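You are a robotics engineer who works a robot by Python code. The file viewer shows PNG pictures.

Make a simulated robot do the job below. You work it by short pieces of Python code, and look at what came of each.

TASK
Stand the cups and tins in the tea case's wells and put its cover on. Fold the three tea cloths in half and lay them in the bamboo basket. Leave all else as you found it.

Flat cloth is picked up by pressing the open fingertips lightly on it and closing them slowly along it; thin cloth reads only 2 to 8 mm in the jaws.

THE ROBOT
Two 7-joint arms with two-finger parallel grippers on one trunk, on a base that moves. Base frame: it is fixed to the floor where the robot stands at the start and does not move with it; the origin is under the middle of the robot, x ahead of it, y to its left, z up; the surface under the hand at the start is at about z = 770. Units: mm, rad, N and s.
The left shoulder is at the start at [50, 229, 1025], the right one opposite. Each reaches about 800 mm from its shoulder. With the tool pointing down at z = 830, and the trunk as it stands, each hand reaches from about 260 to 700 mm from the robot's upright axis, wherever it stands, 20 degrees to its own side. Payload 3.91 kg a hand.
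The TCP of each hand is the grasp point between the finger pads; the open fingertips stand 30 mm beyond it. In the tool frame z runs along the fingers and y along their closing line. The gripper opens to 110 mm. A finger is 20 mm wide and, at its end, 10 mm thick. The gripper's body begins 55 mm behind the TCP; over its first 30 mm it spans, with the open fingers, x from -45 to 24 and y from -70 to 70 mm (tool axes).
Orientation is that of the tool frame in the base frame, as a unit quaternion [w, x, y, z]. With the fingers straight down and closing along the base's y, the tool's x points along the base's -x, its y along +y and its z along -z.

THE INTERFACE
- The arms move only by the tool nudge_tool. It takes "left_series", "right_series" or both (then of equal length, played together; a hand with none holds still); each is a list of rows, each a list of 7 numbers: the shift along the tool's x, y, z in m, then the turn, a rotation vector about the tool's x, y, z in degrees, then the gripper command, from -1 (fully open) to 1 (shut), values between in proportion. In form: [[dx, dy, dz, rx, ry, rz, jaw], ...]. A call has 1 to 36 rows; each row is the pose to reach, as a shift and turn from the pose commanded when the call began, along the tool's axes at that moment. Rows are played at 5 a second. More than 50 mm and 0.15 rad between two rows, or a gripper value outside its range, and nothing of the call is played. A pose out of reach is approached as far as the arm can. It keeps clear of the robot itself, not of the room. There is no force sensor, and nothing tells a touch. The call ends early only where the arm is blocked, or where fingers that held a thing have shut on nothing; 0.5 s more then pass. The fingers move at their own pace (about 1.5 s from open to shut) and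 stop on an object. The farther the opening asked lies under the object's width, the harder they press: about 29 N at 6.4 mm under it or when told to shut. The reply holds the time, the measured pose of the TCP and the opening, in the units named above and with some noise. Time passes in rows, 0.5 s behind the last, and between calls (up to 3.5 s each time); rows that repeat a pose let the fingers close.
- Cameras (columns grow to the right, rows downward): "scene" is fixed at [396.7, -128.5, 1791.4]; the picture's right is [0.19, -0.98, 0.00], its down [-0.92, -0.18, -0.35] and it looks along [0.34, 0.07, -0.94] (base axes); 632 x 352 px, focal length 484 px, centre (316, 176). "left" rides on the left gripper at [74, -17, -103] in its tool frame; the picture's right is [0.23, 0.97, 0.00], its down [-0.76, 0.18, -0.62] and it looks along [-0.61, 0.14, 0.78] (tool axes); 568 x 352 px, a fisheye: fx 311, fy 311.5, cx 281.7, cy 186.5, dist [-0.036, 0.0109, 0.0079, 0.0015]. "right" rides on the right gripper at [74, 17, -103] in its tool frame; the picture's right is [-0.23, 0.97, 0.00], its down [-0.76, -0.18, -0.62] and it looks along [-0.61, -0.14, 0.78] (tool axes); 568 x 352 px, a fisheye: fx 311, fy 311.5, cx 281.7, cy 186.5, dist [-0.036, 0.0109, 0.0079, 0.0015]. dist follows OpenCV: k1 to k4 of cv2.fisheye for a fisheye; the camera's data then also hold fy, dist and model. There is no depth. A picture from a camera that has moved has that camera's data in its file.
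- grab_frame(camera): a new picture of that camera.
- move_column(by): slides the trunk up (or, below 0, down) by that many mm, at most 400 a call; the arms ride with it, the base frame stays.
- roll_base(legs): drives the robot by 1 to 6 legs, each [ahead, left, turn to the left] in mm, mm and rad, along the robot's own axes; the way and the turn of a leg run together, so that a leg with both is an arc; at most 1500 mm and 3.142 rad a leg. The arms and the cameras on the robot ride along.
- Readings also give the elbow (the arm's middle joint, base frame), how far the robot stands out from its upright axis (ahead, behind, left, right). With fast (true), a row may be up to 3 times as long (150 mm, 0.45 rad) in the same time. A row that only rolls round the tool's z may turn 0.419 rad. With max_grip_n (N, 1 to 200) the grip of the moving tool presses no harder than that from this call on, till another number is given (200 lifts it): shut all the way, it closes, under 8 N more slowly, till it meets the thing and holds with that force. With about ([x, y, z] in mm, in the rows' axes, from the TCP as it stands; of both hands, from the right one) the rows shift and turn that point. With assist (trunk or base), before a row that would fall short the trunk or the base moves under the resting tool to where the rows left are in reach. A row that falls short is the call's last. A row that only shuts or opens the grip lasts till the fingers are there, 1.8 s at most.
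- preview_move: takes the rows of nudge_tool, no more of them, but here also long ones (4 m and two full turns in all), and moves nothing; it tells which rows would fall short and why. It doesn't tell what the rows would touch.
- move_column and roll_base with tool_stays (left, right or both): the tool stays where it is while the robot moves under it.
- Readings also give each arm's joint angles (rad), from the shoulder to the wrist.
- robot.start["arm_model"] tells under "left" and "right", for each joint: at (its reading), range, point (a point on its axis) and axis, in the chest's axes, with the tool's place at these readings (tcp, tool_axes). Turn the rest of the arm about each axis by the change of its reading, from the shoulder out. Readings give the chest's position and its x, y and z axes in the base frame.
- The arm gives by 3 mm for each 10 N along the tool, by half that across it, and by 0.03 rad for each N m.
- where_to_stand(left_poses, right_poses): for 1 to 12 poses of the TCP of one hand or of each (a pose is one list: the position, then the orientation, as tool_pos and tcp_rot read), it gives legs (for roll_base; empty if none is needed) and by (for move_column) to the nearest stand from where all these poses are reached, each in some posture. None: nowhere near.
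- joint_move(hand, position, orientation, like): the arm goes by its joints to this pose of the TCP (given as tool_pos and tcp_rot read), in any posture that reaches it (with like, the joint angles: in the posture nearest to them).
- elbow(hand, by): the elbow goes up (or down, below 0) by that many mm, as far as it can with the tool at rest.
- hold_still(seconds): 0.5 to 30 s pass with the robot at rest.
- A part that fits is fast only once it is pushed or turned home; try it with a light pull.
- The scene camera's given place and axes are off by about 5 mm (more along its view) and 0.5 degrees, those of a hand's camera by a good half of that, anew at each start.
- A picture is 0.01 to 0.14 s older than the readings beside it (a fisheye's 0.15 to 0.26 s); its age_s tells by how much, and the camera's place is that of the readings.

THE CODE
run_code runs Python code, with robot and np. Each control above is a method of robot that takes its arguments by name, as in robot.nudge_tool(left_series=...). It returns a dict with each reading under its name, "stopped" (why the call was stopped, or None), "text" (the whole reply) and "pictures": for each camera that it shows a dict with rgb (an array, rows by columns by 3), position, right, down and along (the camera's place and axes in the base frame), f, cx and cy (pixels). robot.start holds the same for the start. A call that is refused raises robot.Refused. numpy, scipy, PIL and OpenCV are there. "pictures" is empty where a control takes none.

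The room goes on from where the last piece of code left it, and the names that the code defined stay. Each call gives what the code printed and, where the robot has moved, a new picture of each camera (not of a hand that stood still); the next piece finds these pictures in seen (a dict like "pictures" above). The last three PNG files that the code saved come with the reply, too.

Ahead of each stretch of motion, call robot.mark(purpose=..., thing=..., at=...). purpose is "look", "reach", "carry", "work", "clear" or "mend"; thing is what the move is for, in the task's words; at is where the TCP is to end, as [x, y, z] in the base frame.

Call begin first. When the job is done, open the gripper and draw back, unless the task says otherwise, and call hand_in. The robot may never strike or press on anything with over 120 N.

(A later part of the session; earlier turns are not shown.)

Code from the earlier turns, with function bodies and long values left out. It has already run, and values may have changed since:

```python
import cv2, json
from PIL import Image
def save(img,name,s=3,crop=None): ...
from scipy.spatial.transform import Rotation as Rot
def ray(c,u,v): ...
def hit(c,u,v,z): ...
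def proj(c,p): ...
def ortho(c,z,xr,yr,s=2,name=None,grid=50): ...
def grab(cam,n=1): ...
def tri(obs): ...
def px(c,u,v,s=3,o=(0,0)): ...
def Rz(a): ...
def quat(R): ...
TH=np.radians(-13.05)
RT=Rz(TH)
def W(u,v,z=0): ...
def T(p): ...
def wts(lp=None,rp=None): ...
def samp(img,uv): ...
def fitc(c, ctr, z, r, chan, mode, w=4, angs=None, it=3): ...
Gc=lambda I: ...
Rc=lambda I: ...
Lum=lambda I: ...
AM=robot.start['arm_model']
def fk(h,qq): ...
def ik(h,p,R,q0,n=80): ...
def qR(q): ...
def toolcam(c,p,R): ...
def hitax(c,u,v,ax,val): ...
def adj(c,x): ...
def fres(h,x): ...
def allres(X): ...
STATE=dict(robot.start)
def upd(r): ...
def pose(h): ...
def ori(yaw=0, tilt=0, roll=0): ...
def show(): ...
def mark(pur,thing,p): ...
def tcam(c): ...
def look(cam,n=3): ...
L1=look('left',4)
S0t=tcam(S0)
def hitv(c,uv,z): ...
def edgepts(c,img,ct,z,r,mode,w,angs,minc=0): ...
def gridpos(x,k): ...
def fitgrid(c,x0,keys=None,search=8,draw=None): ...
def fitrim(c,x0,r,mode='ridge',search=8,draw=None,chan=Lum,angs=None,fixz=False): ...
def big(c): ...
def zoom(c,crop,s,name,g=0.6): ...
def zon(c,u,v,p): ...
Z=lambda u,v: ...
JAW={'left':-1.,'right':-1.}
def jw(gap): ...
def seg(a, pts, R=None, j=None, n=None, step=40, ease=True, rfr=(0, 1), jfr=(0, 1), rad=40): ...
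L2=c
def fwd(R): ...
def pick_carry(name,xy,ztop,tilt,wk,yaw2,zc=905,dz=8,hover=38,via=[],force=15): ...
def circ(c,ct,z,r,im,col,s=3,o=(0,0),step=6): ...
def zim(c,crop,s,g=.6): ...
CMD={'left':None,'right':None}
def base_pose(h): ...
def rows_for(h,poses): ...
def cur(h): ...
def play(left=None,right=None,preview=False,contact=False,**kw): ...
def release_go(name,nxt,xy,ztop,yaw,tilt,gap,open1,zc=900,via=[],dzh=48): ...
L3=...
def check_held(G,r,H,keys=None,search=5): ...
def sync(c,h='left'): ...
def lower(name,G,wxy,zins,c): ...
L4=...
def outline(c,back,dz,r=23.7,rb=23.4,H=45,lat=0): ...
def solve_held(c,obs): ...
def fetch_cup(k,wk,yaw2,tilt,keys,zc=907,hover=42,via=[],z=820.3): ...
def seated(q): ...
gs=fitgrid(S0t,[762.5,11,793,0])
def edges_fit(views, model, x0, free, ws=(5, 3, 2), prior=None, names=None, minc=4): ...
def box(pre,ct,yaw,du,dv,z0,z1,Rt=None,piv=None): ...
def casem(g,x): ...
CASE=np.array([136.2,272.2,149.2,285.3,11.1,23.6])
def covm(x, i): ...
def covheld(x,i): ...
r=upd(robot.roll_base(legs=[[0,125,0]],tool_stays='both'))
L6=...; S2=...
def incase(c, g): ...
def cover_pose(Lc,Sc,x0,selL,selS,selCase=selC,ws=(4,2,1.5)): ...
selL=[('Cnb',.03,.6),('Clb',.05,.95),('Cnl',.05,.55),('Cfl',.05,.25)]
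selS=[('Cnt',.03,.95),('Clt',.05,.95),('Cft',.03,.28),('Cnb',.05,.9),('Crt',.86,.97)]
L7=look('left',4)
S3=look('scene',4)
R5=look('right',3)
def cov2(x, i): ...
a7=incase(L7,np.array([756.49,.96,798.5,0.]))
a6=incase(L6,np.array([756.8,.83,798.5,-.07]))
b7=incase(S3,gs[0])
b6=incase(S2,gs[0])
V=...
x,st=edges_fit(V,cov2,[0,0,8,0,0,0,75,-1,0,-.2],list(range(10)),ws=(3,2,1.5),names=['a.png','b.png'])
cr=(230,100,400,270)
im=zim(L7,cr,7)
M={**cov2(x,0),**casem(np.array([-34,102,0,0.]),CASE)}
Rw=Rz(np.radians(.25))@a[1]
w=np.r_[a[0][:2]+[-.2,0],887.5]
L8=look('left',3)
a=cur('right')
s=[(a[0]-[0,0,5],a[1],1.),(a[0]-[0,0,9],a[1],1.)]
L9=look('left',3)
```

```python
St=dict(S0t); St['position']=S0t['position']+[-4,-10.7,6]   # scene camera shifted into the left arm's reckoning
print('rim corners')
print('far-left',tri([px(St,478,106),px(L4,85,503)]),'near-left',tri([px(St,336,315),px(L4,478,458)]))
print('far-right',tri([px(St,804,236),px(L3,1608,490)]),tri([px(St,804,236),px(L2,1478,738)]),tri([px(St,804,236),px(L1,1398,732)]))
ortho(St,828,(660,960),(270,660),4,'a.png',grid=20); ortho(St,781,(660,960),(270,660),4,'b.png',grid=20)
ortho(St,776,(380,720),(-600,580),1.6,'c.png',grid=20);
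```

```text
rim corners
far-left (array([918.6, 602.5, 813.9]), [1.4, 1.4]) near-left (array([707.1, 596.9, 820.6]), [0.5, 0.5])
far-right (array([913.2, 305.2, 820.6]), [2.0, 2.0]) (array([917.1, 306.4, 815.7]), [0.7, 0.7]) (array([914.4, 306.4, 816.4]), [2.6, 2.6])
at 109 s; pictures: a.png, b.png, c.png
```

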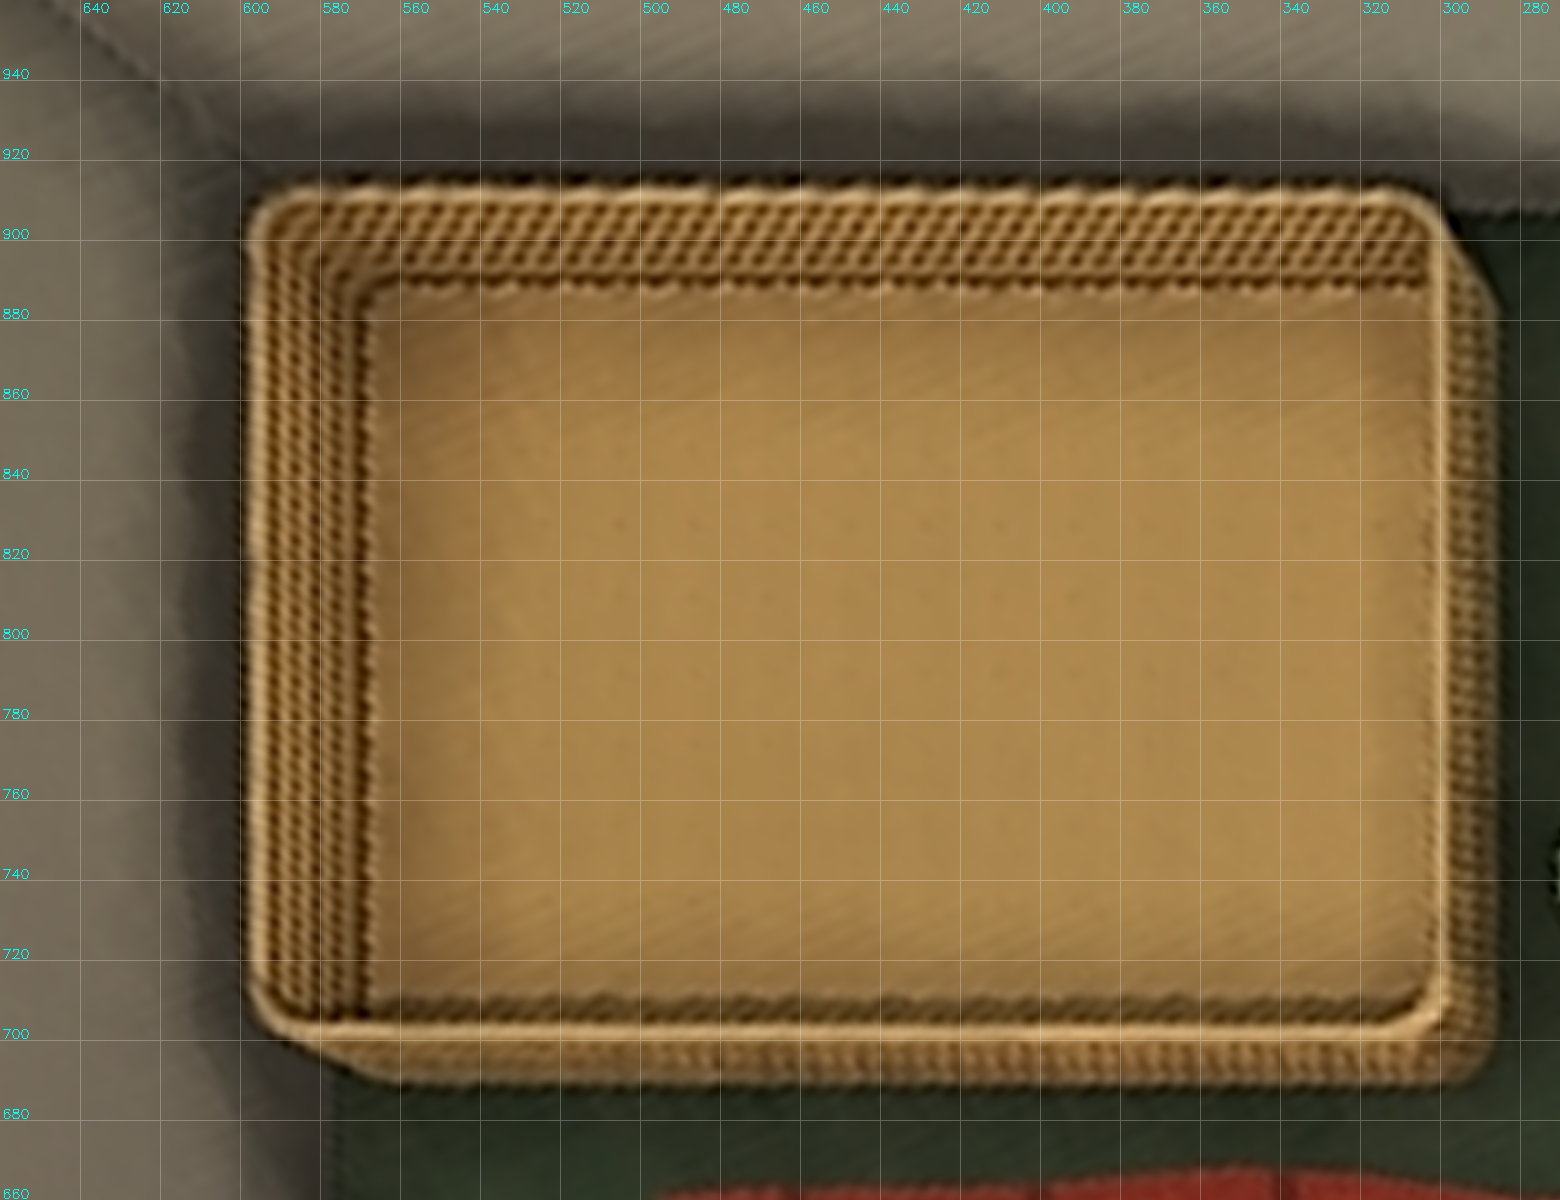

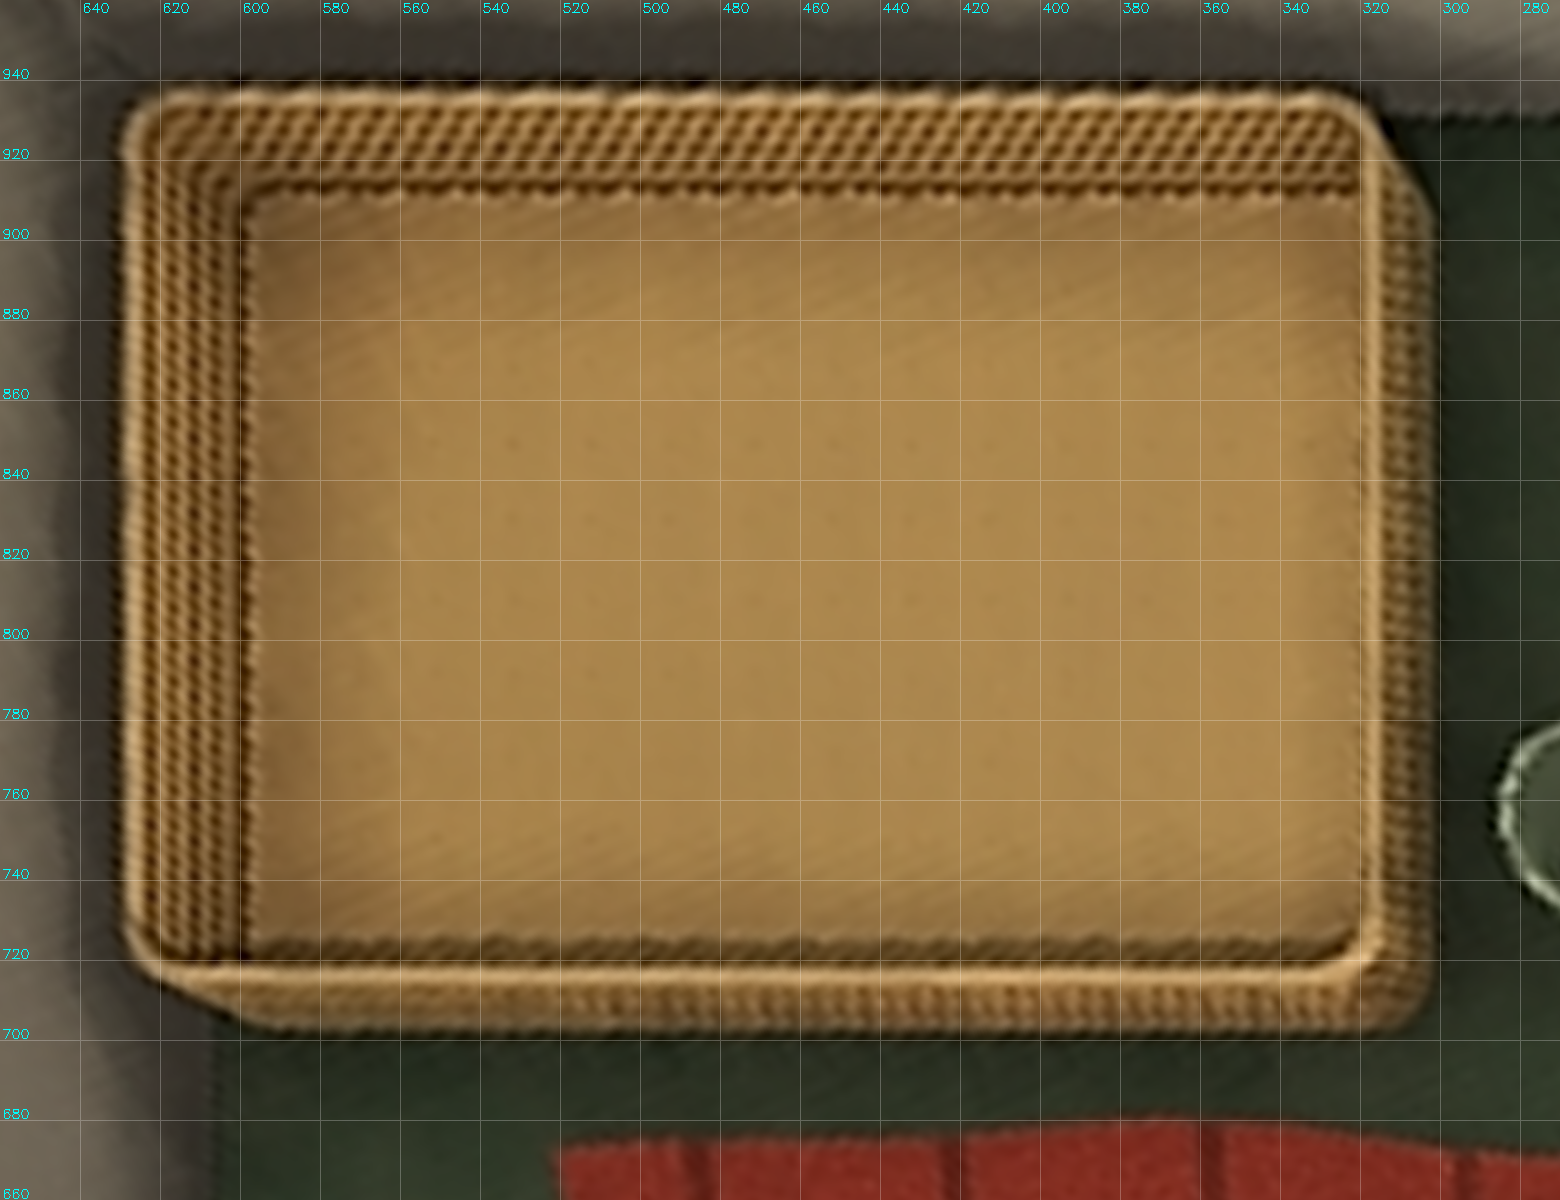

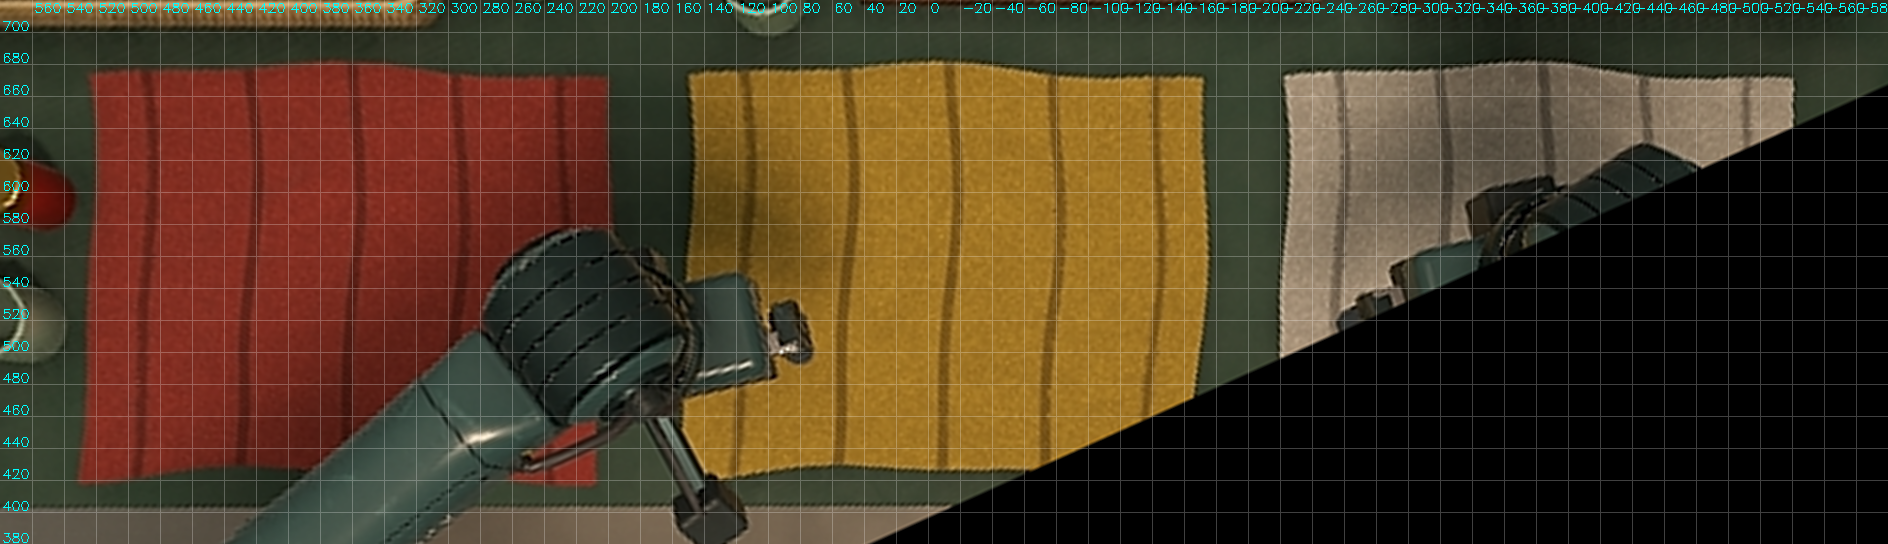

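```python
def track(h,q0,poses,base,zc,hd=0.):
    q_=np.array(q0,float); out=[]; Rb=Rz(np.radians(hd)); o=np.array([base[0],base[1],zc])
    for p,R,*_ in poses:
        q_,e,pts=ik(h,Rb.T@(p-o),Rb.T@R,q_); out.append((q_.copy(),e,pts@Rb.T+o))
    return out
def fkT(h,q_,base,zc):
    p,R,pts,_=fk(h,q_); o=np.array([base[0],base[1],zc]); return p+o,R,pts+o
b=(262.5,-1)
p,R,_=fkT('right',AM['right']['at'],b,1025)
s=seg((p,R,0),[(794,-428,922)],ori(90,0),n=30); o=track('right',AM['right']['at'],s,b,1025); print(np.round(o[-1][0],2).tolist(),o[-1][2][3],'seen [-0.95,2.3,0.76,1.18,2.06,-1.45,-1.43] 497 -452 1139')
p,R,_=fkT('left',AM['left']['at'],b,1025)
s=seg((p,R,0),[(721,98,868)],ori(-20,15),n=20); o=track('left',AM['left']['at'],s,b,1025); print(np.round(o[-1][0],2).tolist(),o[-1][2][3],'seen 573 398 1050')
s2=seg(s[-1],[(820,-197,892)],ori(-40,27),n=20); o=track('left',o[-1][0],s2,b,1025); print(np.round(o[-1][0],2).tolist(),o[-1][2][3],'seen 603 117 1047')
s3=seg(s2[-1],[(596,544,883)],ori(68,20),n=40); o=track('left',o[-1][0],s3,b,1025); print(np.round(o[-1][0],2).tolist(),o[-1][2][3],'seen [1.84,1.75,-1.68,2.0,-1.9,1.68,-1.76] 280 537 1012')
print(STATE['trunk travel left (down, up)'])
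q90=quat(RT@ori(0,0))
for v in (-300,-380,-450,-520):
    print(v,wts([list(W(800,v+229,830))+q90],[list(W(800,v-229,830))+q90]))
```

```text
[-0.94, 2.29, 0.76, 1.19, 2.06, -1.45, -1.43] [ 495.7 -453.2 1139.5] seen [-0.95,2.3,0.76,1.18,2.06,-1.45,-1.43] 497 -452 1139
[1.68, 0.64, -1.62, 1.93, -1.69, 1.41, -2.19] [ 571.6  397.1 1053.4] seen 573 398 1050
[1.64, -0.3, -1.55, 0.81, -1.72, 1.19, -2.7] [ 602.1  117.4 1045.9] seen 603 117 1047
[1.81, 1.75, -1.66, 1.99, -1.9, 1.67, -1.75] [ 279.4  536.8 1015. ] seen [1.84,1.75,-1.68,2.0,-1.9,1.68,-1.76] 280 537 1012
[-245.0, 258.0]
-300 ([[0.0, -375.0, 0.0]], 0.0, array([  84.7, -365.3,    0. ]))
-380 ([[0.0, -375.0, 0.0]], 0.0, array([  84.7, -365.3,    0. ]))
-450 ([[0.0, -375.0, 0.0]], 0.0, array([  84.7, -365.3,    0. ]))
-520 ([[0.0, -375.0, 0.0]], 0.0, array([  84.7, -365.3,    0. ]))
at 109 s; pictures: scene
```

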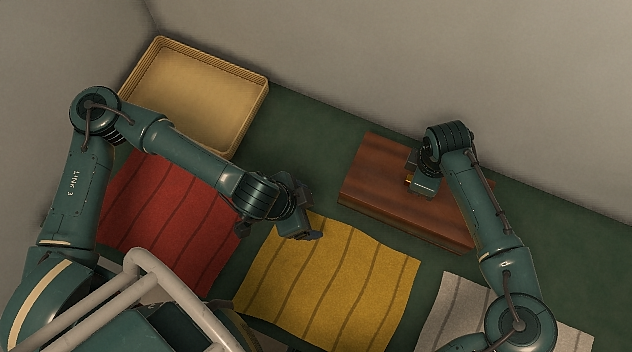

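```python
def wts2(lp,rp):
    r=robot.where_to_stand(left_poses=lp,right_poses=rp); L=r['legs']; b=STATE['robot x, y, heading']; B=T([b[0],b[1],0])
    return L,r['by'],(None if not L else B+Rz(b[2]-TH)@[L[0][0],L[0][1],0])
for u,v in ((800,-600),(800,-680),(800,-760),(860,-380),(860,-450),(860,-520),(860,-600),(860,240),(860,330),(860,400),(860,450)):
    print(u,v,wts2([list(W(u,v+229,830))+q90],[list(W(u,v-229,830))+q90]))
```

```text
800 -600 (None, None, None)
800 -680 (None, None, None)
800 -760 (None, None, None)
860 -380 ([[0.0, -375.0, 0.0]], 0.0, array([ 264.3, -250.7,    0. ]))
860 -450 (None, None, None)
860 -520 (None, None, None)
860 -600 (None, None, None)
860 240 ([[0.0, 75.0, 0.0]], 0.0, array([264. , 199.3,   0. ]))
860 330 ([[0.0, 150.0, 0.0]], 0.0, array([263.9, 274.3,   0. ]))
860 400 ([[0.0, 150.0, 0.0]], 0.0, array([263.9, 274.3,   0. ]))
860 450 ([[0.0, 150.0, 0.0]], 0.0, array([263.9, 274.3,   0. ]))
at 109 s; pictures: scene
```

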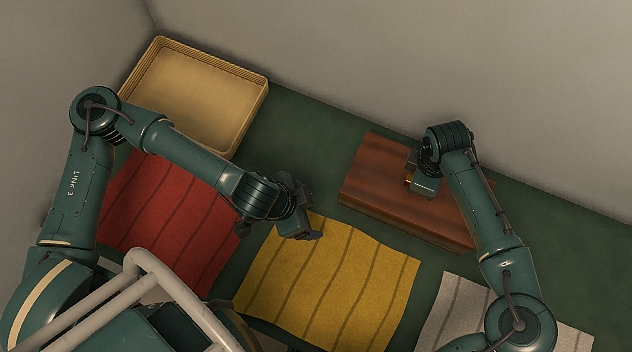

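```python
HS=90.
def pair(ct,ang,lean=0,jaw=1.):
    # ct: middle between the two fingertip pinches; ang 0: left near, right far, yaw 180; -90: left at the left, yaw 90
    Rm=Rz(np.radians(ang)); Rl=Rot.from_euler('y',-np.radians(lean)).as_matrix()
    R=Rl@Rm@ori(180,0); out={}
    for h,sg in (('left',-1),('right',1)):
        out[h]=(np.asarray(ct,float)+Rm@[sg*HS,0,0]-30*R[:,2],R,jaw)
    return out
def pairpath(keys,n=10):
    L=[];Rr=[]
    for a,b in zip(keys[:-1],keys[1:]):
        for t in np.linspace(0,1,n+1)[1:]:
            x=np.array(a,float)*(1-t)+np.array(b,float)*t; p=pair(x[:3],x[3],x[4]); L.append(p['left']);Rr.append(p['right'])
    return L,Rr
def ikswivel(h,p,R,base,zc,seed):
    o=np.array([base[0],base[1],zc]); q_,e,pts=ik(h,p-o,R,seed,200); return q_,e,pts+o
def rep(o,idx):
    for i in idx: print('  ',i,np.round(o[i][0],2).tolist(),'e%.1f'%o[i][1],'elbow',o[i][2][3],'wrist',o[i][2][5])
ZC=1190; B=(264,245)
end=pair((755,448,797),-90,27)
qL,e,pts=ikswivel('left',*end['left'][:2],B,ZC,[0.3,0.1,0,1.7,0,1.3,-1.5]); print(np.round(qL,2).tolist(),e,pts[3])
for seed in ([1.2,0.3,1.5,1.2,1.6,-1.2,-1],[1.2,0.3,-1.5,1.2,1.6,-1.2,-1],[1.2,0.3,1.5,1.2,-1.6,-1.2,-1],[1.2,0.3,-1.5,1.2,-1.6,-1.2,-1]):
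    qR,e,pts=ikswivel('right',*end['right'][:2],B,ZC,seed); print(np.round(qR,2).tolist(),round(e,1),pts[3])
keys=[(755,448,797,-90,27),(885,448,925,-90,27),(860,448,975,-90,27),(600,400,975,-45,0),(553,360,960,0,0),(553,360,776,0,0)]
L,Rr=pairpath(keys); o=track('left',qL,L,B,ZC); rep(o,[9,19,29,39,49]); print(max(x[2][3][1] for x in o))
```

```text
[0.32, 0.83, -0.58, 1.85, -2.56, 1.24, -0.94] 0.0014117813813521736 [398.4 694.4 987.9]
[0.45, -0.38, -0.72, 1.23, -0.3, -1.48, -0.78] 0.0 [450.4 143.7 941.9]
[1.24, -0.14, -1.83, 1.23, 0.83, -1.25, 0.03] 0.0 [ 600.5   77.6 1086.8]
[0.45, -0.38, -0.72, 1.23, -0.3, -1.48, -0.78] 0.0 [450.4 143.7 941.8]
[0.46, -0.37, -0.74, 1.23, -0.28, -1.48, -0.77] 0.0 [452.7 141.6 942. ]
   9 [0.85, 0.62, -0.6, 1.46, -2.43, 1.49, -1.16] e0.0 elbow [ 519.   644.8 1030.8] wrist [ 785.1  538.1 1121. ]
   19 [0.88, 0.67, -0.56, 1.61, -2.37, 1.63, -1.11] e0.0 elbow [ 516.2  658.9 1043.5] wrist [ 760.1  538.1 1171. ]
   29 [0.87, 1.01, -0.78, 2.49, -1.65, 1.95, 0.54] e8.2 elbow [ 457.7  729.2 1086.4] wrist [ 546.1  463.3 1195.1]
   39 [1.92, 0.49, -1.92, 2.49, -1.45, 1.23, 1.92] e37.6 elbow [ 581.6  602.7 1281.5] wrist [ 498.3  333.  1177.9]
   49 [1.56, 0.29, -2.47, 2.36, -2.31, 0.99, 2.3] e0.0 elbow [ 614.2  551.8 1171.3] wrist [463.  360.1 996. ]
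729.2399670244286
at 109 s; pictures: none, as the robot has not moved
```

```python
HS=98.; TILT=10.
def pair(ct,ang,lean=0,jaw=1.,hs=None):
    # ang 0: left far, right near, closing along v;  ang 90: left at the left, closing along u. lean: fingers point forward
    Rm=Rz(np.radians(ang)); R=Rm@Rot.from_euler('x',-np.radians(lean)).as_matrix()@ori(0,TILT); out={}
    for h,sg in (('left',1),('right',-1)):
        out[h]=(np.asarray(ct,float)+Rm@[sg*(hs or HS),0,0]-30*R[:,2],R,jaw)
    return out
print(pair((800,448,800),90,30)['left'][1][:,2].round(2).tolist())
def swivel(h,pts):
    S,E,Wr=pts[1],pts[3],pts[5]; a=(Wr-S)/np.linalg.norm(Wr-S); d=np.array([0,0,-1.]); d-=a*(a@d); d/=np.linalg.norm(d); o=np.cross(a,d)*(1 if h=='left' else -1)
    return np.degrees(np.arctan2((E-S)@o,(E-S)@d))
def setswivel(h,q_,target):
    p,R,_,_=fk(h,q_); rg=np.array(AM[h]['range']); q_=np.array(q_,float)
    for _ in range(200):
        pp,RR,pts,axs=fk(h,q_); s=swivel(h,pts)
        if abs(s-target)<.7: break
        J=np.vstack([np.cross(axs,pp-pts).T/300,axs.T]); n=np.linalg.svd(J)[2][-1]
        if (swivel(h,fk(h,q_+n*1e-3)[2])-s)*(target-s)<0: n=-n
        qn=q_+n*.02
        if (qn<rg[:,0]+.03).any() or (qn>rg[:,1]-.03).any(): break
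        q_=ik(h,p,R,qn)[0]
    return q_
def segdist(a,b,p):
    t=np.clip((p-a)@(b-a)/((b-a)@(b-a)),0,1); return np.linalg.norm(a+t*(b-a)-p)
def simcycle(vc,Bp,Bl,zc,swL,swR,verbose=False,mid=(640,0,945),swL2=None):
    p0=pair((553,vc,776),0,0); o=np.array([*Bp,zc])
    qs={}
    for h,seed,sw in (('left',[.7,.3,-.8,1.5,.8,-1.3,.5],swL),('right',[1.2,.1,-1.5,1.3,1.4,-1.3,1],swR)):
        q_,e,_=ik(h,p0[h][0]-o,p0[h][1],seed,300); qs[h]=setswivel(h,q_,sw)
    d=np.array(Bl)-np.array(Bp)
    k1=[(553,vc,776,0,0),(553,vc,925,0,0),(840-d[0],448-d[1],965,90,35)]
    k2=[(840,448,965,90,35),(885,448,925,90,38),(755,448,797,90,27),(740,448,900,90,27)]
    res={}
    for h in qs:
        o1=track(h,qs[h],[p0[h]]+pairpath(k1)[h=='right'],Bp,zc); q_=o1[-1][0]
        if h=='left' and swL2 is not None: q_=setswivel(h,q_,swL2)
        o2=track(h,q_,pairpath(k2)[h=='right'],Bl,zc); res[h]=o1+o2
    L,Rr=res['left'],res['right']
    cl=min(min(segdist(a[2][3],a[2][5],b[2][5]),segdist(b[2][3],b[2][5],a[2][5])) for a,b in zip(L,Rr))
    print('vc',vc,'Bp',Bp,'Bl',Bl,'zc',zc,'| err L %.1f R %.1f'%(max(x[1] for x in L),max(x[1] for x in Rr)),'| elbow v max pick %.0f lay %.0f'%(max(x[2][3][1] for x in L[:21]),max(x[2][3][1] for x in L[21:])),'min z %.0f %.0f'%(min(x[2][3][2] for x in L),min(x[2][3][2] for x in Rr)),'clear %.0f'%cl,'swL',[round(swivel('left',L[i][2])) for i in (0,10,20,30,40,50)],'swR',[round(swivel('right',Rr[i][2])) for i in (0,10,20,30,40,50)])
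    if verbose:
        for h in res: print(h); rep(res[h],[0,10,15,20,30,40,50])
    return res
r_=simcycle(360,(185,170),(265,200),1190,45,100,True)
for zc in (1150,1230):
    for sw in (30,45): simcycle(360,(185,170),(265,200),zc,sw,100)
simcycle(-11,(185,-100),(265,200),1190,50,90); simcycle(-383,(185,-250),(265,200),1190,85,80,True,swL2=10);
```

```text
[0.49, 0.17, -0.85]
vc 360 Bp (185, 170) Bl (265, 200) zc 1190 | err L 0.0 R 0.0 | elbow v max pick 567 lay 602 min z 927 1049 clear 121 swL [46, 45, 31, 30, 37, 36] swR [76, 75, 97, 97, 94, 94]
left
   0 [0.48, 0.52, -0.7, 1.72, 0.59, -1.62, 0.68] e0.0 elbow [376.3 541.1 952.6] wrist [612.9 359.9 992.7]
   10 [0.73, 0.54, -0.63, 1.92, 0.82, -1.99, 0.79] e0.0 elbow [428.3 549.3 998.7] wrist [ 612.9  359.9 1141.7]
   15 [0.66, 0.59, -0.3, 1.73, 0.75, -1.81, 1.2] e0.0 elbow [411.3 566.  996.1] wrist [ 652.8  477.4 1151.7]
   20 [0.57, 0.52, -0.19, 1.8, 0.33, -1.68, 1.83] e0.0 elbow [398.3 549.4 972.6] wrist [ 635.8  477.8 1142.5]
   30 [0.59, 0.47, -0.23, 1.6, 0.27, -1.46, 1.82] e0.0 elbow [485.4 564.5 968.3] wrist [ 751.7  507.8 1095.8]
   40 [0.14, 0.54, -0.19, 1.83, 0.27, -1.44, 1.89] e0.0 elbow [372.8 584.3 927.2] wrist [656.7 507.8 990.1]
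   50 [0.25, 0.6, -0.11, 2.05, 0.39, -1.76, 1.9] e0.0 elbow [397.4 601.5 945.1] wrist [ 641.7  507.8 1093.1]
right
   0 [1.07, -0.37, -1.85, 1.37, 0.95, -1.46, 1.87] e0.0 elbow [ 479.2   71.3 1049. ] wrist [416.7 360.  992.7]
   10 [1.29, -0.38, -1.56, 1.57, 1.14, -1.75, 1.91] e0.0 elbow [ 504.8   74.  1112.5] wrist [ 416.7  360.  1141.7]
   15 [1.5, -0.26, -1.63, 1.43, 1.18, -1.65, 0.87] e0.0 elbow [ 529.    38.8 1167.6] wrist [ 514.1  338.7 1151.6]
   20 [1.57, -0.13, -1.73, 1.19, 1.04, -1.13, -0.14] e0.0 elbow [ 540.    -0.  1185.4] wrist [ 635.8  281.7 1142.5]
   30 [1.47, -0.2, -1.78, 0.94, 0.98, -0.98, -0.23] e0.0 elbow [ 613.1   52.  1157. ] wrist [ 751.7  311.7 1095.8]
   40 [1.28, -0.15, -1.9, 1.22, 0.87, -1.03, 0.07] e0.0 elbow [ 604.4   35.8 1097.4] wrist [656.7 311.7 990.1]
   50 [1.47, -0.09, -1.77, 1.46, 0.99, -1.22, 0.09] e0.0 elbow [ 620.    18.2 1154.4] wrist [ 641.7  311.7 1093.1]
vc 360 Bp (185, 170) Bl (265, 200) zc 1150 | err L 0.0 R 0.7 | elbow v max pick 599 lay 654 min z 888 1033 clear 114 swL [30, 52, 43, 42, 52, 50] swR [78, 88, 102, 102, 99, 100]
vc 360 Bp (185, 170) Bl (265, 200) zc 1150 | err L 0.0 R 0.7 | elbow v max pick 600 lay 654 min z 922 1033 clear 129 swL [45, 52, 43, 42, 52, 50] swR [78, 88, 102, 102, 99, 100]
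vc 360 Bp (185, 170) Bl (265, 200) zc 1230 | err L 0.0 R 0.0 | elbow v max pick 523 lay 530 min z 935 1069 clear 91 swL [31, 35, 16, 15, 20, 20] swR [74, 74, 100, 99, 95, 96]
vc 360 Bp (185, 170) Bl (265, 200) zc 1230 | err L 0.0 R 0.0 | elbow v max pick 554 lay 578 min z 952 1069 clear 114 swL [46, 43, 27, 26, 32, 32] swR [74, 74, 100, 99, 95, 96]
vc -11 Bp (185, -100) Bl (265, 200) zc 1190 | err L 0.0 R 0.0 | elbow v max pick 309 lay 635 min z 950 1086 clear 155 swL [50, 48, 39, 38, 47, 46] swR [90, 90, 106, 105, 102, 103]
vc -383 Bp (185, -250) Bl (265, 200) zc 1190 | err L 0.0 R 18.4 | elbow v max pick 241 lay 511 min z 893 1051 clear 169 swL [85, 86, 86, 10, 14, 13] swR [80, 84, 97, 97, 93, 94]
left
   0 [1.2, -0.24, -1.75, 0.96, 1.14, -1.25, 1.32] e0.0 elbow [ 509.7 -114.1 1078.6] wrist [ 612.9 -383.1  992.7]
   10 [1.45, -0.17, -1.58, 1.2, 1.28, -1.51, 1.38] e0.0 elbow [ 535.   -92.9 1153.5] wrist [ 612.9 -383.1 1141.7]
   15 [1.39, 0.64, -1.46, 1.72, 1.17, -1.36, 1.91] e0.0 elbow [ 491.2  149.3 1146.4] wrist [ 652.8 -104.2 1151.7]
   20 [1.31, 1.07, -1.39, 1.8, 0.88, -1.24, 2.45] e0.0 elbow [ 397.4  240.9 1150.6] wrist [ 635.8   57.8 1142.5]
   30 [0.56, 0.22, 0.03, 1.6, 0.05, -1.5, 1.56] e0.0 elbow [492.4 496.8 944.1] wrist [ 751.7  507.9 1095.8]
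   40 [0.12, 0.22, 0.08, 1.83, 0.06, -1.49, 1.57] e0.0 elbow [372.5 498.1 892.6] wrist [656.7 507.9 990.1]
   50 [0.25, 0.26, 0.11, 2.05, 0.11, -1.84, 1.55] e0.0 elbow [407.3 510.9 904.9] wrist [ 641.7  507.9 1093.1]
right
   0 [0.97, 0.76, -1.8, 2.3, 0.63, -1.44, 1.69] e0.0 elbow [ 428.9 -677.7 1050.6] wrist [ 416.7 -383.   992.7]
   10 [1.33, 0.73, -1.58, 2.49, 1.19, -1.65, 1.75] e18.4 elbow [ 472.  -671.2 1131.8] wrist [ 435.5 -372.8 1139. ]
   15 [1.52, 0.27, -1.65, 1.98, 1.17, -1.64, 0.91] e0.0 elbow [ 538.8 -541.6 1173.7] wrist [ 514.1 -242.8 1151.6]
   20 [1.56, -0.13, -1.72, 1.19, 1.03, -1.13, -0.14] e0.0 elbow [ 540.  -420.3 1183.6] wrist [ 635.8 -138.3 1142.5]
   30 [1.47, -0.2, -1.77, 0.94, 0.98, -0.98, -0.23] e0.0 elbow [ 613.    51.7 1155.6] wrist [ 751.7  311.7 1095.8]
   40 [1.28, -0.15, -1.89, 1.22, 0.86, -1.04, 0.06] e0.0 elbow [ 603.9   35.2 1095.6] wrist [656.7 311.7 990.1]
   50 [1.46, -0.09, -1.76, 1.46, 0.99, -1.22, 0.09] e0.0 elbow [ 619.8   17.7 1152.1] wrist [ 641.7  311.7 1093.1]
at 109 s; pictures: none, as the robot has not moved
```

```python
def simcycle(vc,Bp,Bl,zc,swL,swR,verbose=False,swL2=None,uh=665,q0=None):
    p0=pair((553,vc,776),0,0); o=np.array([*Bp,zc]); qs={}
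    for h,seed,sw in (('left',[.7,.3,-.8,1.5,.8,-1.3,.5],swL),('right',[1.2,.1,-1.5,1.3,1.4,-1.3,1],swR)):
        q_,e,_=ik(h,p0[h][0]-o,p0[h][1],seed if q0 is None else q0[h],300); qs[h]=setswivel(h,q_,sw) if q0 is None else q_
    d=np.array(Bl)-np.array(Bp)
    k1=[(553,vc,776,0,0),(553,vc,915,0,0),(uh-d[0],440-d[1],935,90,25)]
    k2=[(uh,440,935,90,25),(uh+40,445,968,90,35),(885,448,965,90,42),(885,448,925,90,42),(755,448,797,90,27),(730,448,880,90,27)]
    res={}
    for h in qs:
        o1=track(h,qs[h],[p0[h]]+pairpath(k1)[h=='right'],Bp,zc); q_=o1[-1][0]
        if h=='left' and swL2 is not None: q_=setswivel(h,q_,swL2)
        o2=track(h,q_,pairpath(k2,6)[h=='right'],Bl,zc); res[h]=o1+o2
    L,Rr=res['left'],res['right']
    cl=min(min(segdist(a[2][3],a[2][5],b[2][5]),segdist(b[2][3],b[2][5],a[2][5])) for a,b in zip(L,Rr))
    print(vc,Bp,Bl,zc,'| err %.1f %.1f'%(max(x[1] for x in L),max(x[1] for x in Rr)),'| elb v %.0f %.0f'%(max(x[2][3][1] for x in L[:21]),max(x[2][3][1] for x in L[21:])),'z %.0f'%(min(x[2][3][2] for x in L)),'clear %.0f'%cl,'swL',[round(swivel('left',L[i][2])) for i in (0,10,20,32,44,50)],'swR',[round(swivel('right',Rr[i][2])) for i in (0,10,20,32,44,50)],'minq4R %.2f'%min(x[0][3] for x in Rr),'q6L %.2f'%min(x[0][5] for x in L))
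    if verbose:
        for h in res: print(h); rep(res[h],[0,10,15,20,26,32,38,44,50])
    return res
for zc in (1230,1270):
    for Bp,Bl in (((185,170),(265,180)),((150,170),(265,180)),((185,140),(265,180)),((150,140),(265,170))):
        simcycle(360,Bp,Bl,zc,42,100)
for zc in (1230,1270):
    for Bp,sw in (((170,-100),45),((170,-170),40)): simcycle(-11,Bp,(265,180),zc,sw,90)
    simcycle(-383,(170,-250),(265,180),zc,80,80,swL2=15)
```

```text
360 (185, 170) (265, 180) 1230 | err 0.0 0.0 | elb v 569 559 z 949 clear 110 swL [43, 41, 30, 23, 30, 31] swR [74, 74, 98, 103, 97, 98] minq4R 0.82 q6L -1.92
360 (150, 170) (265, 180) 1230 | err 0.0 0.0 | elb v 567 561 z 950 clear 100 swL [42, 40, 31, 24, 30, 31] swR [76, 76, 98, 103, 97, 98] minq4R 0.82 q6L -1.87
360 (185, 140) (265, 180) 1230 | err 0.0 41.4 | elb v 535 546 z 945 clear 108 swL [42, 40, 27, 20, 27, 27] swR [34, 58, 89, 94, 88, 88] minq4R 0.82 q6L -1.91
360 (150, 140) (265, 170) 1230 | err 0.0 30.5 | elb v 538 545 z 948 clear 103 swL [42, 40, 29, 22, 28, 29] swR [38, 56, 90, 95, 89, 90] minq4R 0.75 q6L -1.87
360 (185, 170) (265, 180) 1270 | err 0.0 0.0 | elb v 567 552 z 985 clear 104 swL [42, 41, 31, 23, 29, 31] swR [68, 69, 97, 102, 95, 96] minq4R 0.70 q6L -1.81
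360 (150, 170) (265, 180) 1270 | err 0.0 0.0 | elb v 569 560 z 987 clear 96 swL [42, 41, 33, 24, 31, 32] swR [69, 70, 96, 102, 94, 96] minq4R 0.70 q6L -1.77
360 (185, 140) (265, 180) 1270 | err 0.0 33.0 | elb v 536 542 z 982 clear 108 swL [43, 41, 29, 21, 27, 28] swR [28, 44, 84, 91, 83, 84] minq4R 0.70 q6L -1.80
360 (150, 140) (265, 170) 1270 | err 0.0 38.6 | elb v 539 543 z 985 clear 103 swL [42, 41, 31, 23, 29, 30] swR [34, 50, 86, 92, 84, 86] minq4R 0.62 q6L -1.76
-11 (170, -100) (265, 180) 1230 | err 0.0 0.0 | elb v 331 609 z 972 clear 140 swL [44, 43, 43, 34, 42, 43] swR [89, 90, 108, 112, 106, 107] minq4R 0.82 q6L -1.88
-11 (170, -170) (265, 180) 1230 | err 0.0 0.0 | elb v 219 555 z 948 clear 114 swL [40, 38, 29, 22, 29, 30] swR [89, 90, 108, 113, 106, 108] minq4R 0.82 q6L -1.92
-383 (170, -250) (265, 180) 1230 | err 0.0 0.0 | elb v 283 496 z 932 clear 174 swL [80, 82, 96, 10, 15, 15] swR [81, 80, 91, 97, 90, 91] minq4R 0.82 q6L -1.89
-11 (170, -100) (265, 180) 1270 | err 0.0 0.0 | elb v 337 616 z 1009 clear 137 swL [45, 44, 48, 36, 44, 46] swR [90, 91, 112, 116, 108, 110] minq4R 0.70 q6L -1.77
-11 (170, -170) (265, 180) 1270 | err 0.0 0.0 | elb v 223 555 z 986 clear 109 swL [40, 39, 32, 23, 30, 31] swR [90, 91, 112, 117, 108, 110] minq4R 0.70 q6L -1.81
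-383 (170, -250) (265, 180) 1270 | err 2.7 0.0 | elb v 279 486 z 969 clear 165 swL [67, 69, 94, 9, 14, 15] swR [80, 79, 91, 97, 90, 91] minq4R 0.70 q6L -1.74
at 109 s; pictures: none, as the robot has not moved
```

```python
a=cur('right'); p=np.r_[a[0][:2],891.3]
s=[(p,a[1],1.),(p,a[1],jw(45)),(p+[0,0,18],a[1],jw(52)),(p+[0,0,45],a[1],jw(56))]
mark('clear','cover',p+[0,0,45]); play(right=s,max_grip_n=200)
mark('clear','cover',p+[0,0,260]); r=upd(robot.move_column(by=215)); print(r['stopped'])
def roll_to(u,v,hd=0.,**kw):
    b=STATE['robot x, y, heading']; B=T([b[0],b[1],0]); h0=b[2]-TH; dh=np.radians(hd)-h0
    if abs(dh)<0.006: dh=0.
    d=Rz(h0+dh/2).T@np.array([u-B[0],v-B[1],0])
    r=upd(robot.roll_base(legs=[[float(d[0]),float(d[1]),float(dh)]],**kw)); CMD['left']=CMD['right']=None
    if r['stopped']: print('STOPPED',r['stopped'])
    return r
mark('reach','yellow tea cloth',(556,60,1100)); roll_to(175,100); show()
simcycle(-11,(175,100),(265,180),1240,80,85,True,swL2=15);
```

```text
Traceback (most recent call last):
  File "code57", line 4, in <module>
    mark('clear','cover',p+[0,0,45]); play(right=s,max_grip_n=200)
                                      ~~~~^^^^^^^^^^^^^^^^^^^^^^^^
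  File "code21", line 12, in play
    r=_play(left,right,preview,**kw)
  File "code16", line 49, in play
    JAW[h]=s[-1][2]; p,R=pose(h)
                         ~~~~^^^
  File "code12", line 8, in pose
    def pose(h): return T(STATE[h+'_tool_pos']),RT.T@qR(STATE[h+'_tcp_rot'])
                                                     ~~^^^^^^^^^^^^^^^^^^^^^
TypeError: 'numpy.ndarray' object is not callable
at 110 s; pictures: scene, right
```

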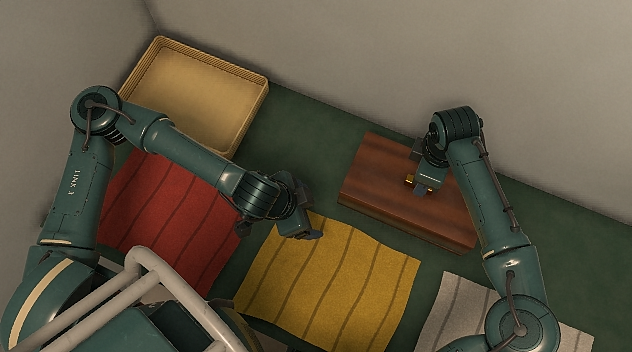

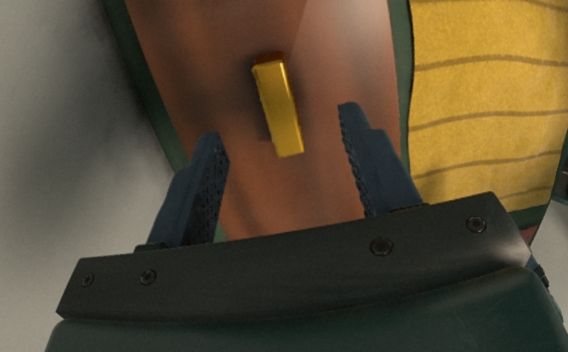

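```python
def qR(q): return Rot.from_quat([q[1],q[2],q[3],q[0]]).as_matrix()
CMD['left']=CMD['right']=None; JAW['right']=jw(56); show()
def roll_to(u,v,hd=0.,**kw):
    b=STATE['robot x, y, heading']; B=T([b[0],b[1],0]); h0=b[2]-TH; dh=np.radians(hd)-h0
    if abs(dh)<0.006: dh=0.
    d=Rz(h0+dh/2).T@np.array([u-B[0],v-B[1],0])
    r=upd(robot.roll_base(legs=[[float(d[0]),float(d[1]),float(dh)]],**kw)); CMD['left']=CMD['right']=None
    if r['stopped']: print('STOPPED',r['stopped'])
    return r
mark('clear','cover',(795,-98,1150)); r=upd(robot.move_column(by=215)); print(r['stopped'])
mark('reach','yellow tea cloth',(556,60,1100)); roll_to(175,100); show()
r_=simcycle(-11,(175,100),(265,180),1240,80,85,True,swL2=15)
```

```text
left [644.5  85.4 884.4] yaw -47.9 z [0.282, -0.314, -0.907] gap 90.1 elbow [ 609.3  445.2 1049.9] q [1.65, 0.37, -1.54, 2.06, -1.82, 1.31, -2.24]
right [794.9 -97.5 937.4] yaw 91.1 z [-0.001, -0.002, -1.0] gap 56.2 elbow [ 547.7 -268.2 1146.1] q [-1.06, 2.53, 1.09, 1.4, 2.0, -1.48, -0.92]
base [264.1 124.4] 0.2 chest z 1025.4 t 110.3
the arm was blocked (the scanner: something stands in the trunk's way); the commanded pose is now the measured one
left [ 555.8   61.5 1042.3] yaw -47.9 z [0.282, -0.314, -0.907] gap 90.1 elbow [ 520.2  421.3 1206.8] q [1.65, 0.37, -1.54, 2.06, -1.82, 1.31, -2.24]
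right [ 705.5 -121.7 1094.4] yaw 91.0 z [-0.001, -0.002, -1.0] gap 56.2 elbow [ 459.9 -292.7 1300. ] q [-1.08, 2.53, 1.11, 1.4, 1.99, -1.49, -0.92]
base [175.9  98. ] -0.0 chest z 1182.6 t 115.3
-11 (175, 100) (265, 180) 1240 | err 0.0 0.0 | elb v 632 494 z 941 clear 178 swL [80, 81, 96, 10, 15, 15] swR [85, 85, 98, 103, 97, 98] minq4R 0.79 q6L -1.86
left
   0 [1.08, -0.22, -1.72, 0.85, 1.04, -1.18, 1.23] e0.0 elbow [ 486.1  241.  1096.5] wrist [612.9 -11.1 992.7]
   10 [1.31, -0.12, -1.59, 1.19, 1.15, -1.45, 1.34] e0.0 elbow [ 520.3  273.4 1161. ] wrist [ 612.9  -11.1 1131.7]
   15 [1.21, 0.74, -1.48, 1.97, 1.01, -1.41, 2.05] e0.0 elbow [ 451.8  524.2 1156.3] wrist [ 573.2  249.9 1136.6]
   20 [1.04, 1.41, -1.43, 2.27, 0.78, -1.23, 2.63] e0.0 elbow [ 285.   632.2 1208. ] wrist [ 483.5  419.8 1131.4]
   26 [0.08, 0.26, 0.24, 2.26, 0.17, -1.75, 1.52] e0.0 elbow [358.2 492.4 943.8] wrist [ 580.8  504.9 1145.5]
   32 [0.5, 0.23, 0.08, 1.61, 0.07, -1.39, 1.53] e0.0 elbow [476.  482.6 984.7] wrist [ 740.1  507.9 1126.1]
   38 [0.44, 0.22, 0.08, 1.56, 0.06, -1.27, 1.54] e0.0 elbow [462.1 478.9 975.4] wrist [ 740.1  507.9 1086.1]
   44 [0.09, 0.22, 0.11, 1.69, 0.07, -1.32, 1.53] e0.0 elbow [361.5 479.1 940.9] wrist [656.7 507.9 990.1]
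   50 [0.09, 0.26, 0.15, 1.97, 0.12, -1.6, 1.53] e0.0 elbow [360.9 490.7 943.8] wrist [ 631.7  507.9 1073.1]
right
   0 [1.01, 0.62, -1.96, 2.12, 0.6, -1.31, 1.77] e0.0 elbow [ 444.5 -292.9 1093.5] wrist [416.7 -11.  992.7]
   10 [1.25, 0.67, -1.76, 2.43, 0.95, -1.56, 1.8] e0.0 elbow [ 466.1 -306.5 1156.9] wrist [ 416.7  -11.  1131.7]
   15 [1.4, 0.2, -1.81, 2.11, 1.04, -1.56, 1.17] e0.0 elbow [ 527.9 -170.4 1184.6] wrist [ 434.5  111.3 1136.5]
   20 [1.5, -0.15, -1.85, 1.62, 1.0, -1.25, 0.32] e0.0 elbow [ 527.2  -62.5 1212.3] wrist [ 483.5  223.7 1131.4]
   26 [1.57, -0.17, -1.87, 1.59, 0.9, -1.27, 0.34] e0.0 elbow [ 617.    23.4 1232.9] wrist [ 580.8  308.8 1145.5]
   32 [1.48, -0.28, -1.89, 0.88, 0.95, -0.91, -0.13] e0.0 elbow [ 605.8   55.3 1207.2] wrist [ 740.1  311.7 1126. ]
   38 [1.4, -0.31, -1.93, 0.79, 0.91, -0.85, -0.11] e0.0 elbow [ 598.3   64.9 1182.9] wrist [ 740.1  311.7 1086. ]
   44 [1.2, -0.28, -2.01, 0.99, 0.89, -0.9, 0.06] e0.0 elbow [ 585.3   53.2 1126. ] wrist [656.7 311.7 990.1]
   50 [1.38, -0.2, -1.92, 1.31, 0.94, -1.09, 0.16] e0.0 elbow [ 608.6   30.4 1176.5] wrist [ 631.7  311.7 1073.1]
at 115 s; pictures: scene, right, left
```

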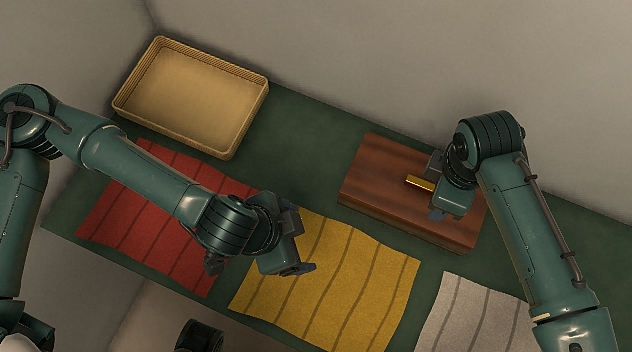

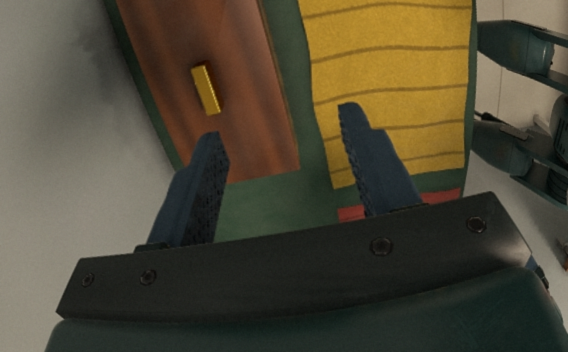

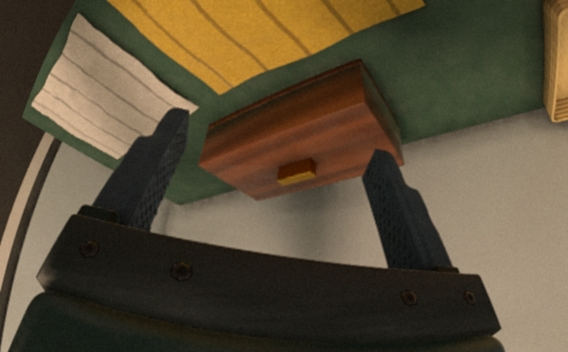

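```python
Rx=look('right',3); Lx=look('left',3)
zoom(Rx,(420,0,568,300),4,'a.png',.5); zoom(Lx,(0,0,568,352),3,'b.png',.7)
print(STATE['stands out'],STATE['trunk travel left (down, up)'])
for zc in (1165,1180):
    for Bl in ((265,190),(250,200),(235,210)):
        simcycle(-11,(175,100),Bl,zc,80,85,swL2=5)
```

```text
[590.0, 300.0, 370.0, 470.0] [-403.0, 100.0]
-11 (175, 100) (265, 190) 1165 | err 0.0 4.2 | elb v 634 636 z 929 clear 183 swL [80, 80, 90, 37, 46, 46] swR [84, 86, 97, 101, 96, 96] minq4R 0.98 q6L -1.95
-11 (175, 100) (250, 200) 1165 | err 0.0 4.2 | elb v 628 643 z 930 clear 183 swL [80, 80, 88, 37, 46, 46] swR [84, 86, 97, 100, 96, 96] minq4R 0.94 q6L -1.95
-11 (175, 100) (235, 210) 1165 | err 0.0 4.2 | elb v 622 649 z 932 clear 183 swL [80, 80, 87, 37, 45, 45] swR [84, 86, 97, 99, 95, 96] minq4R 0.89 q6L -1.95
-11 (175, 100) (265, 190) 1180 | err 0.0 1.9 | elb v 633 612 z 926 clear 183 swL [80, 80, 91, 32, 40, 40] swR [84, 85, 97, 101, 96, 97] minq4R 0.96 q6L -1.96
-11 (175, 100) (250, 200) 1180 | err 0.0 1.9 | elb v 628 622 z 929 clear 183 swL [80, 80, 89, 33, 40, 41] swR [84, 85, 97, 101, 96, 96] minq4R 0.92 q6L -1.95
-11 (175, 100) (235, 210) 1180 | err 0.0 1.9 | elb v 622 626 z 930 clear 183 swL [80, 80, 88, 32, 39, 40] swR [84, 85, 97, 100, 96, 96] minq4R 0.87 q6L -1.96
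at 115 s; pictures: a.png, b.png
```

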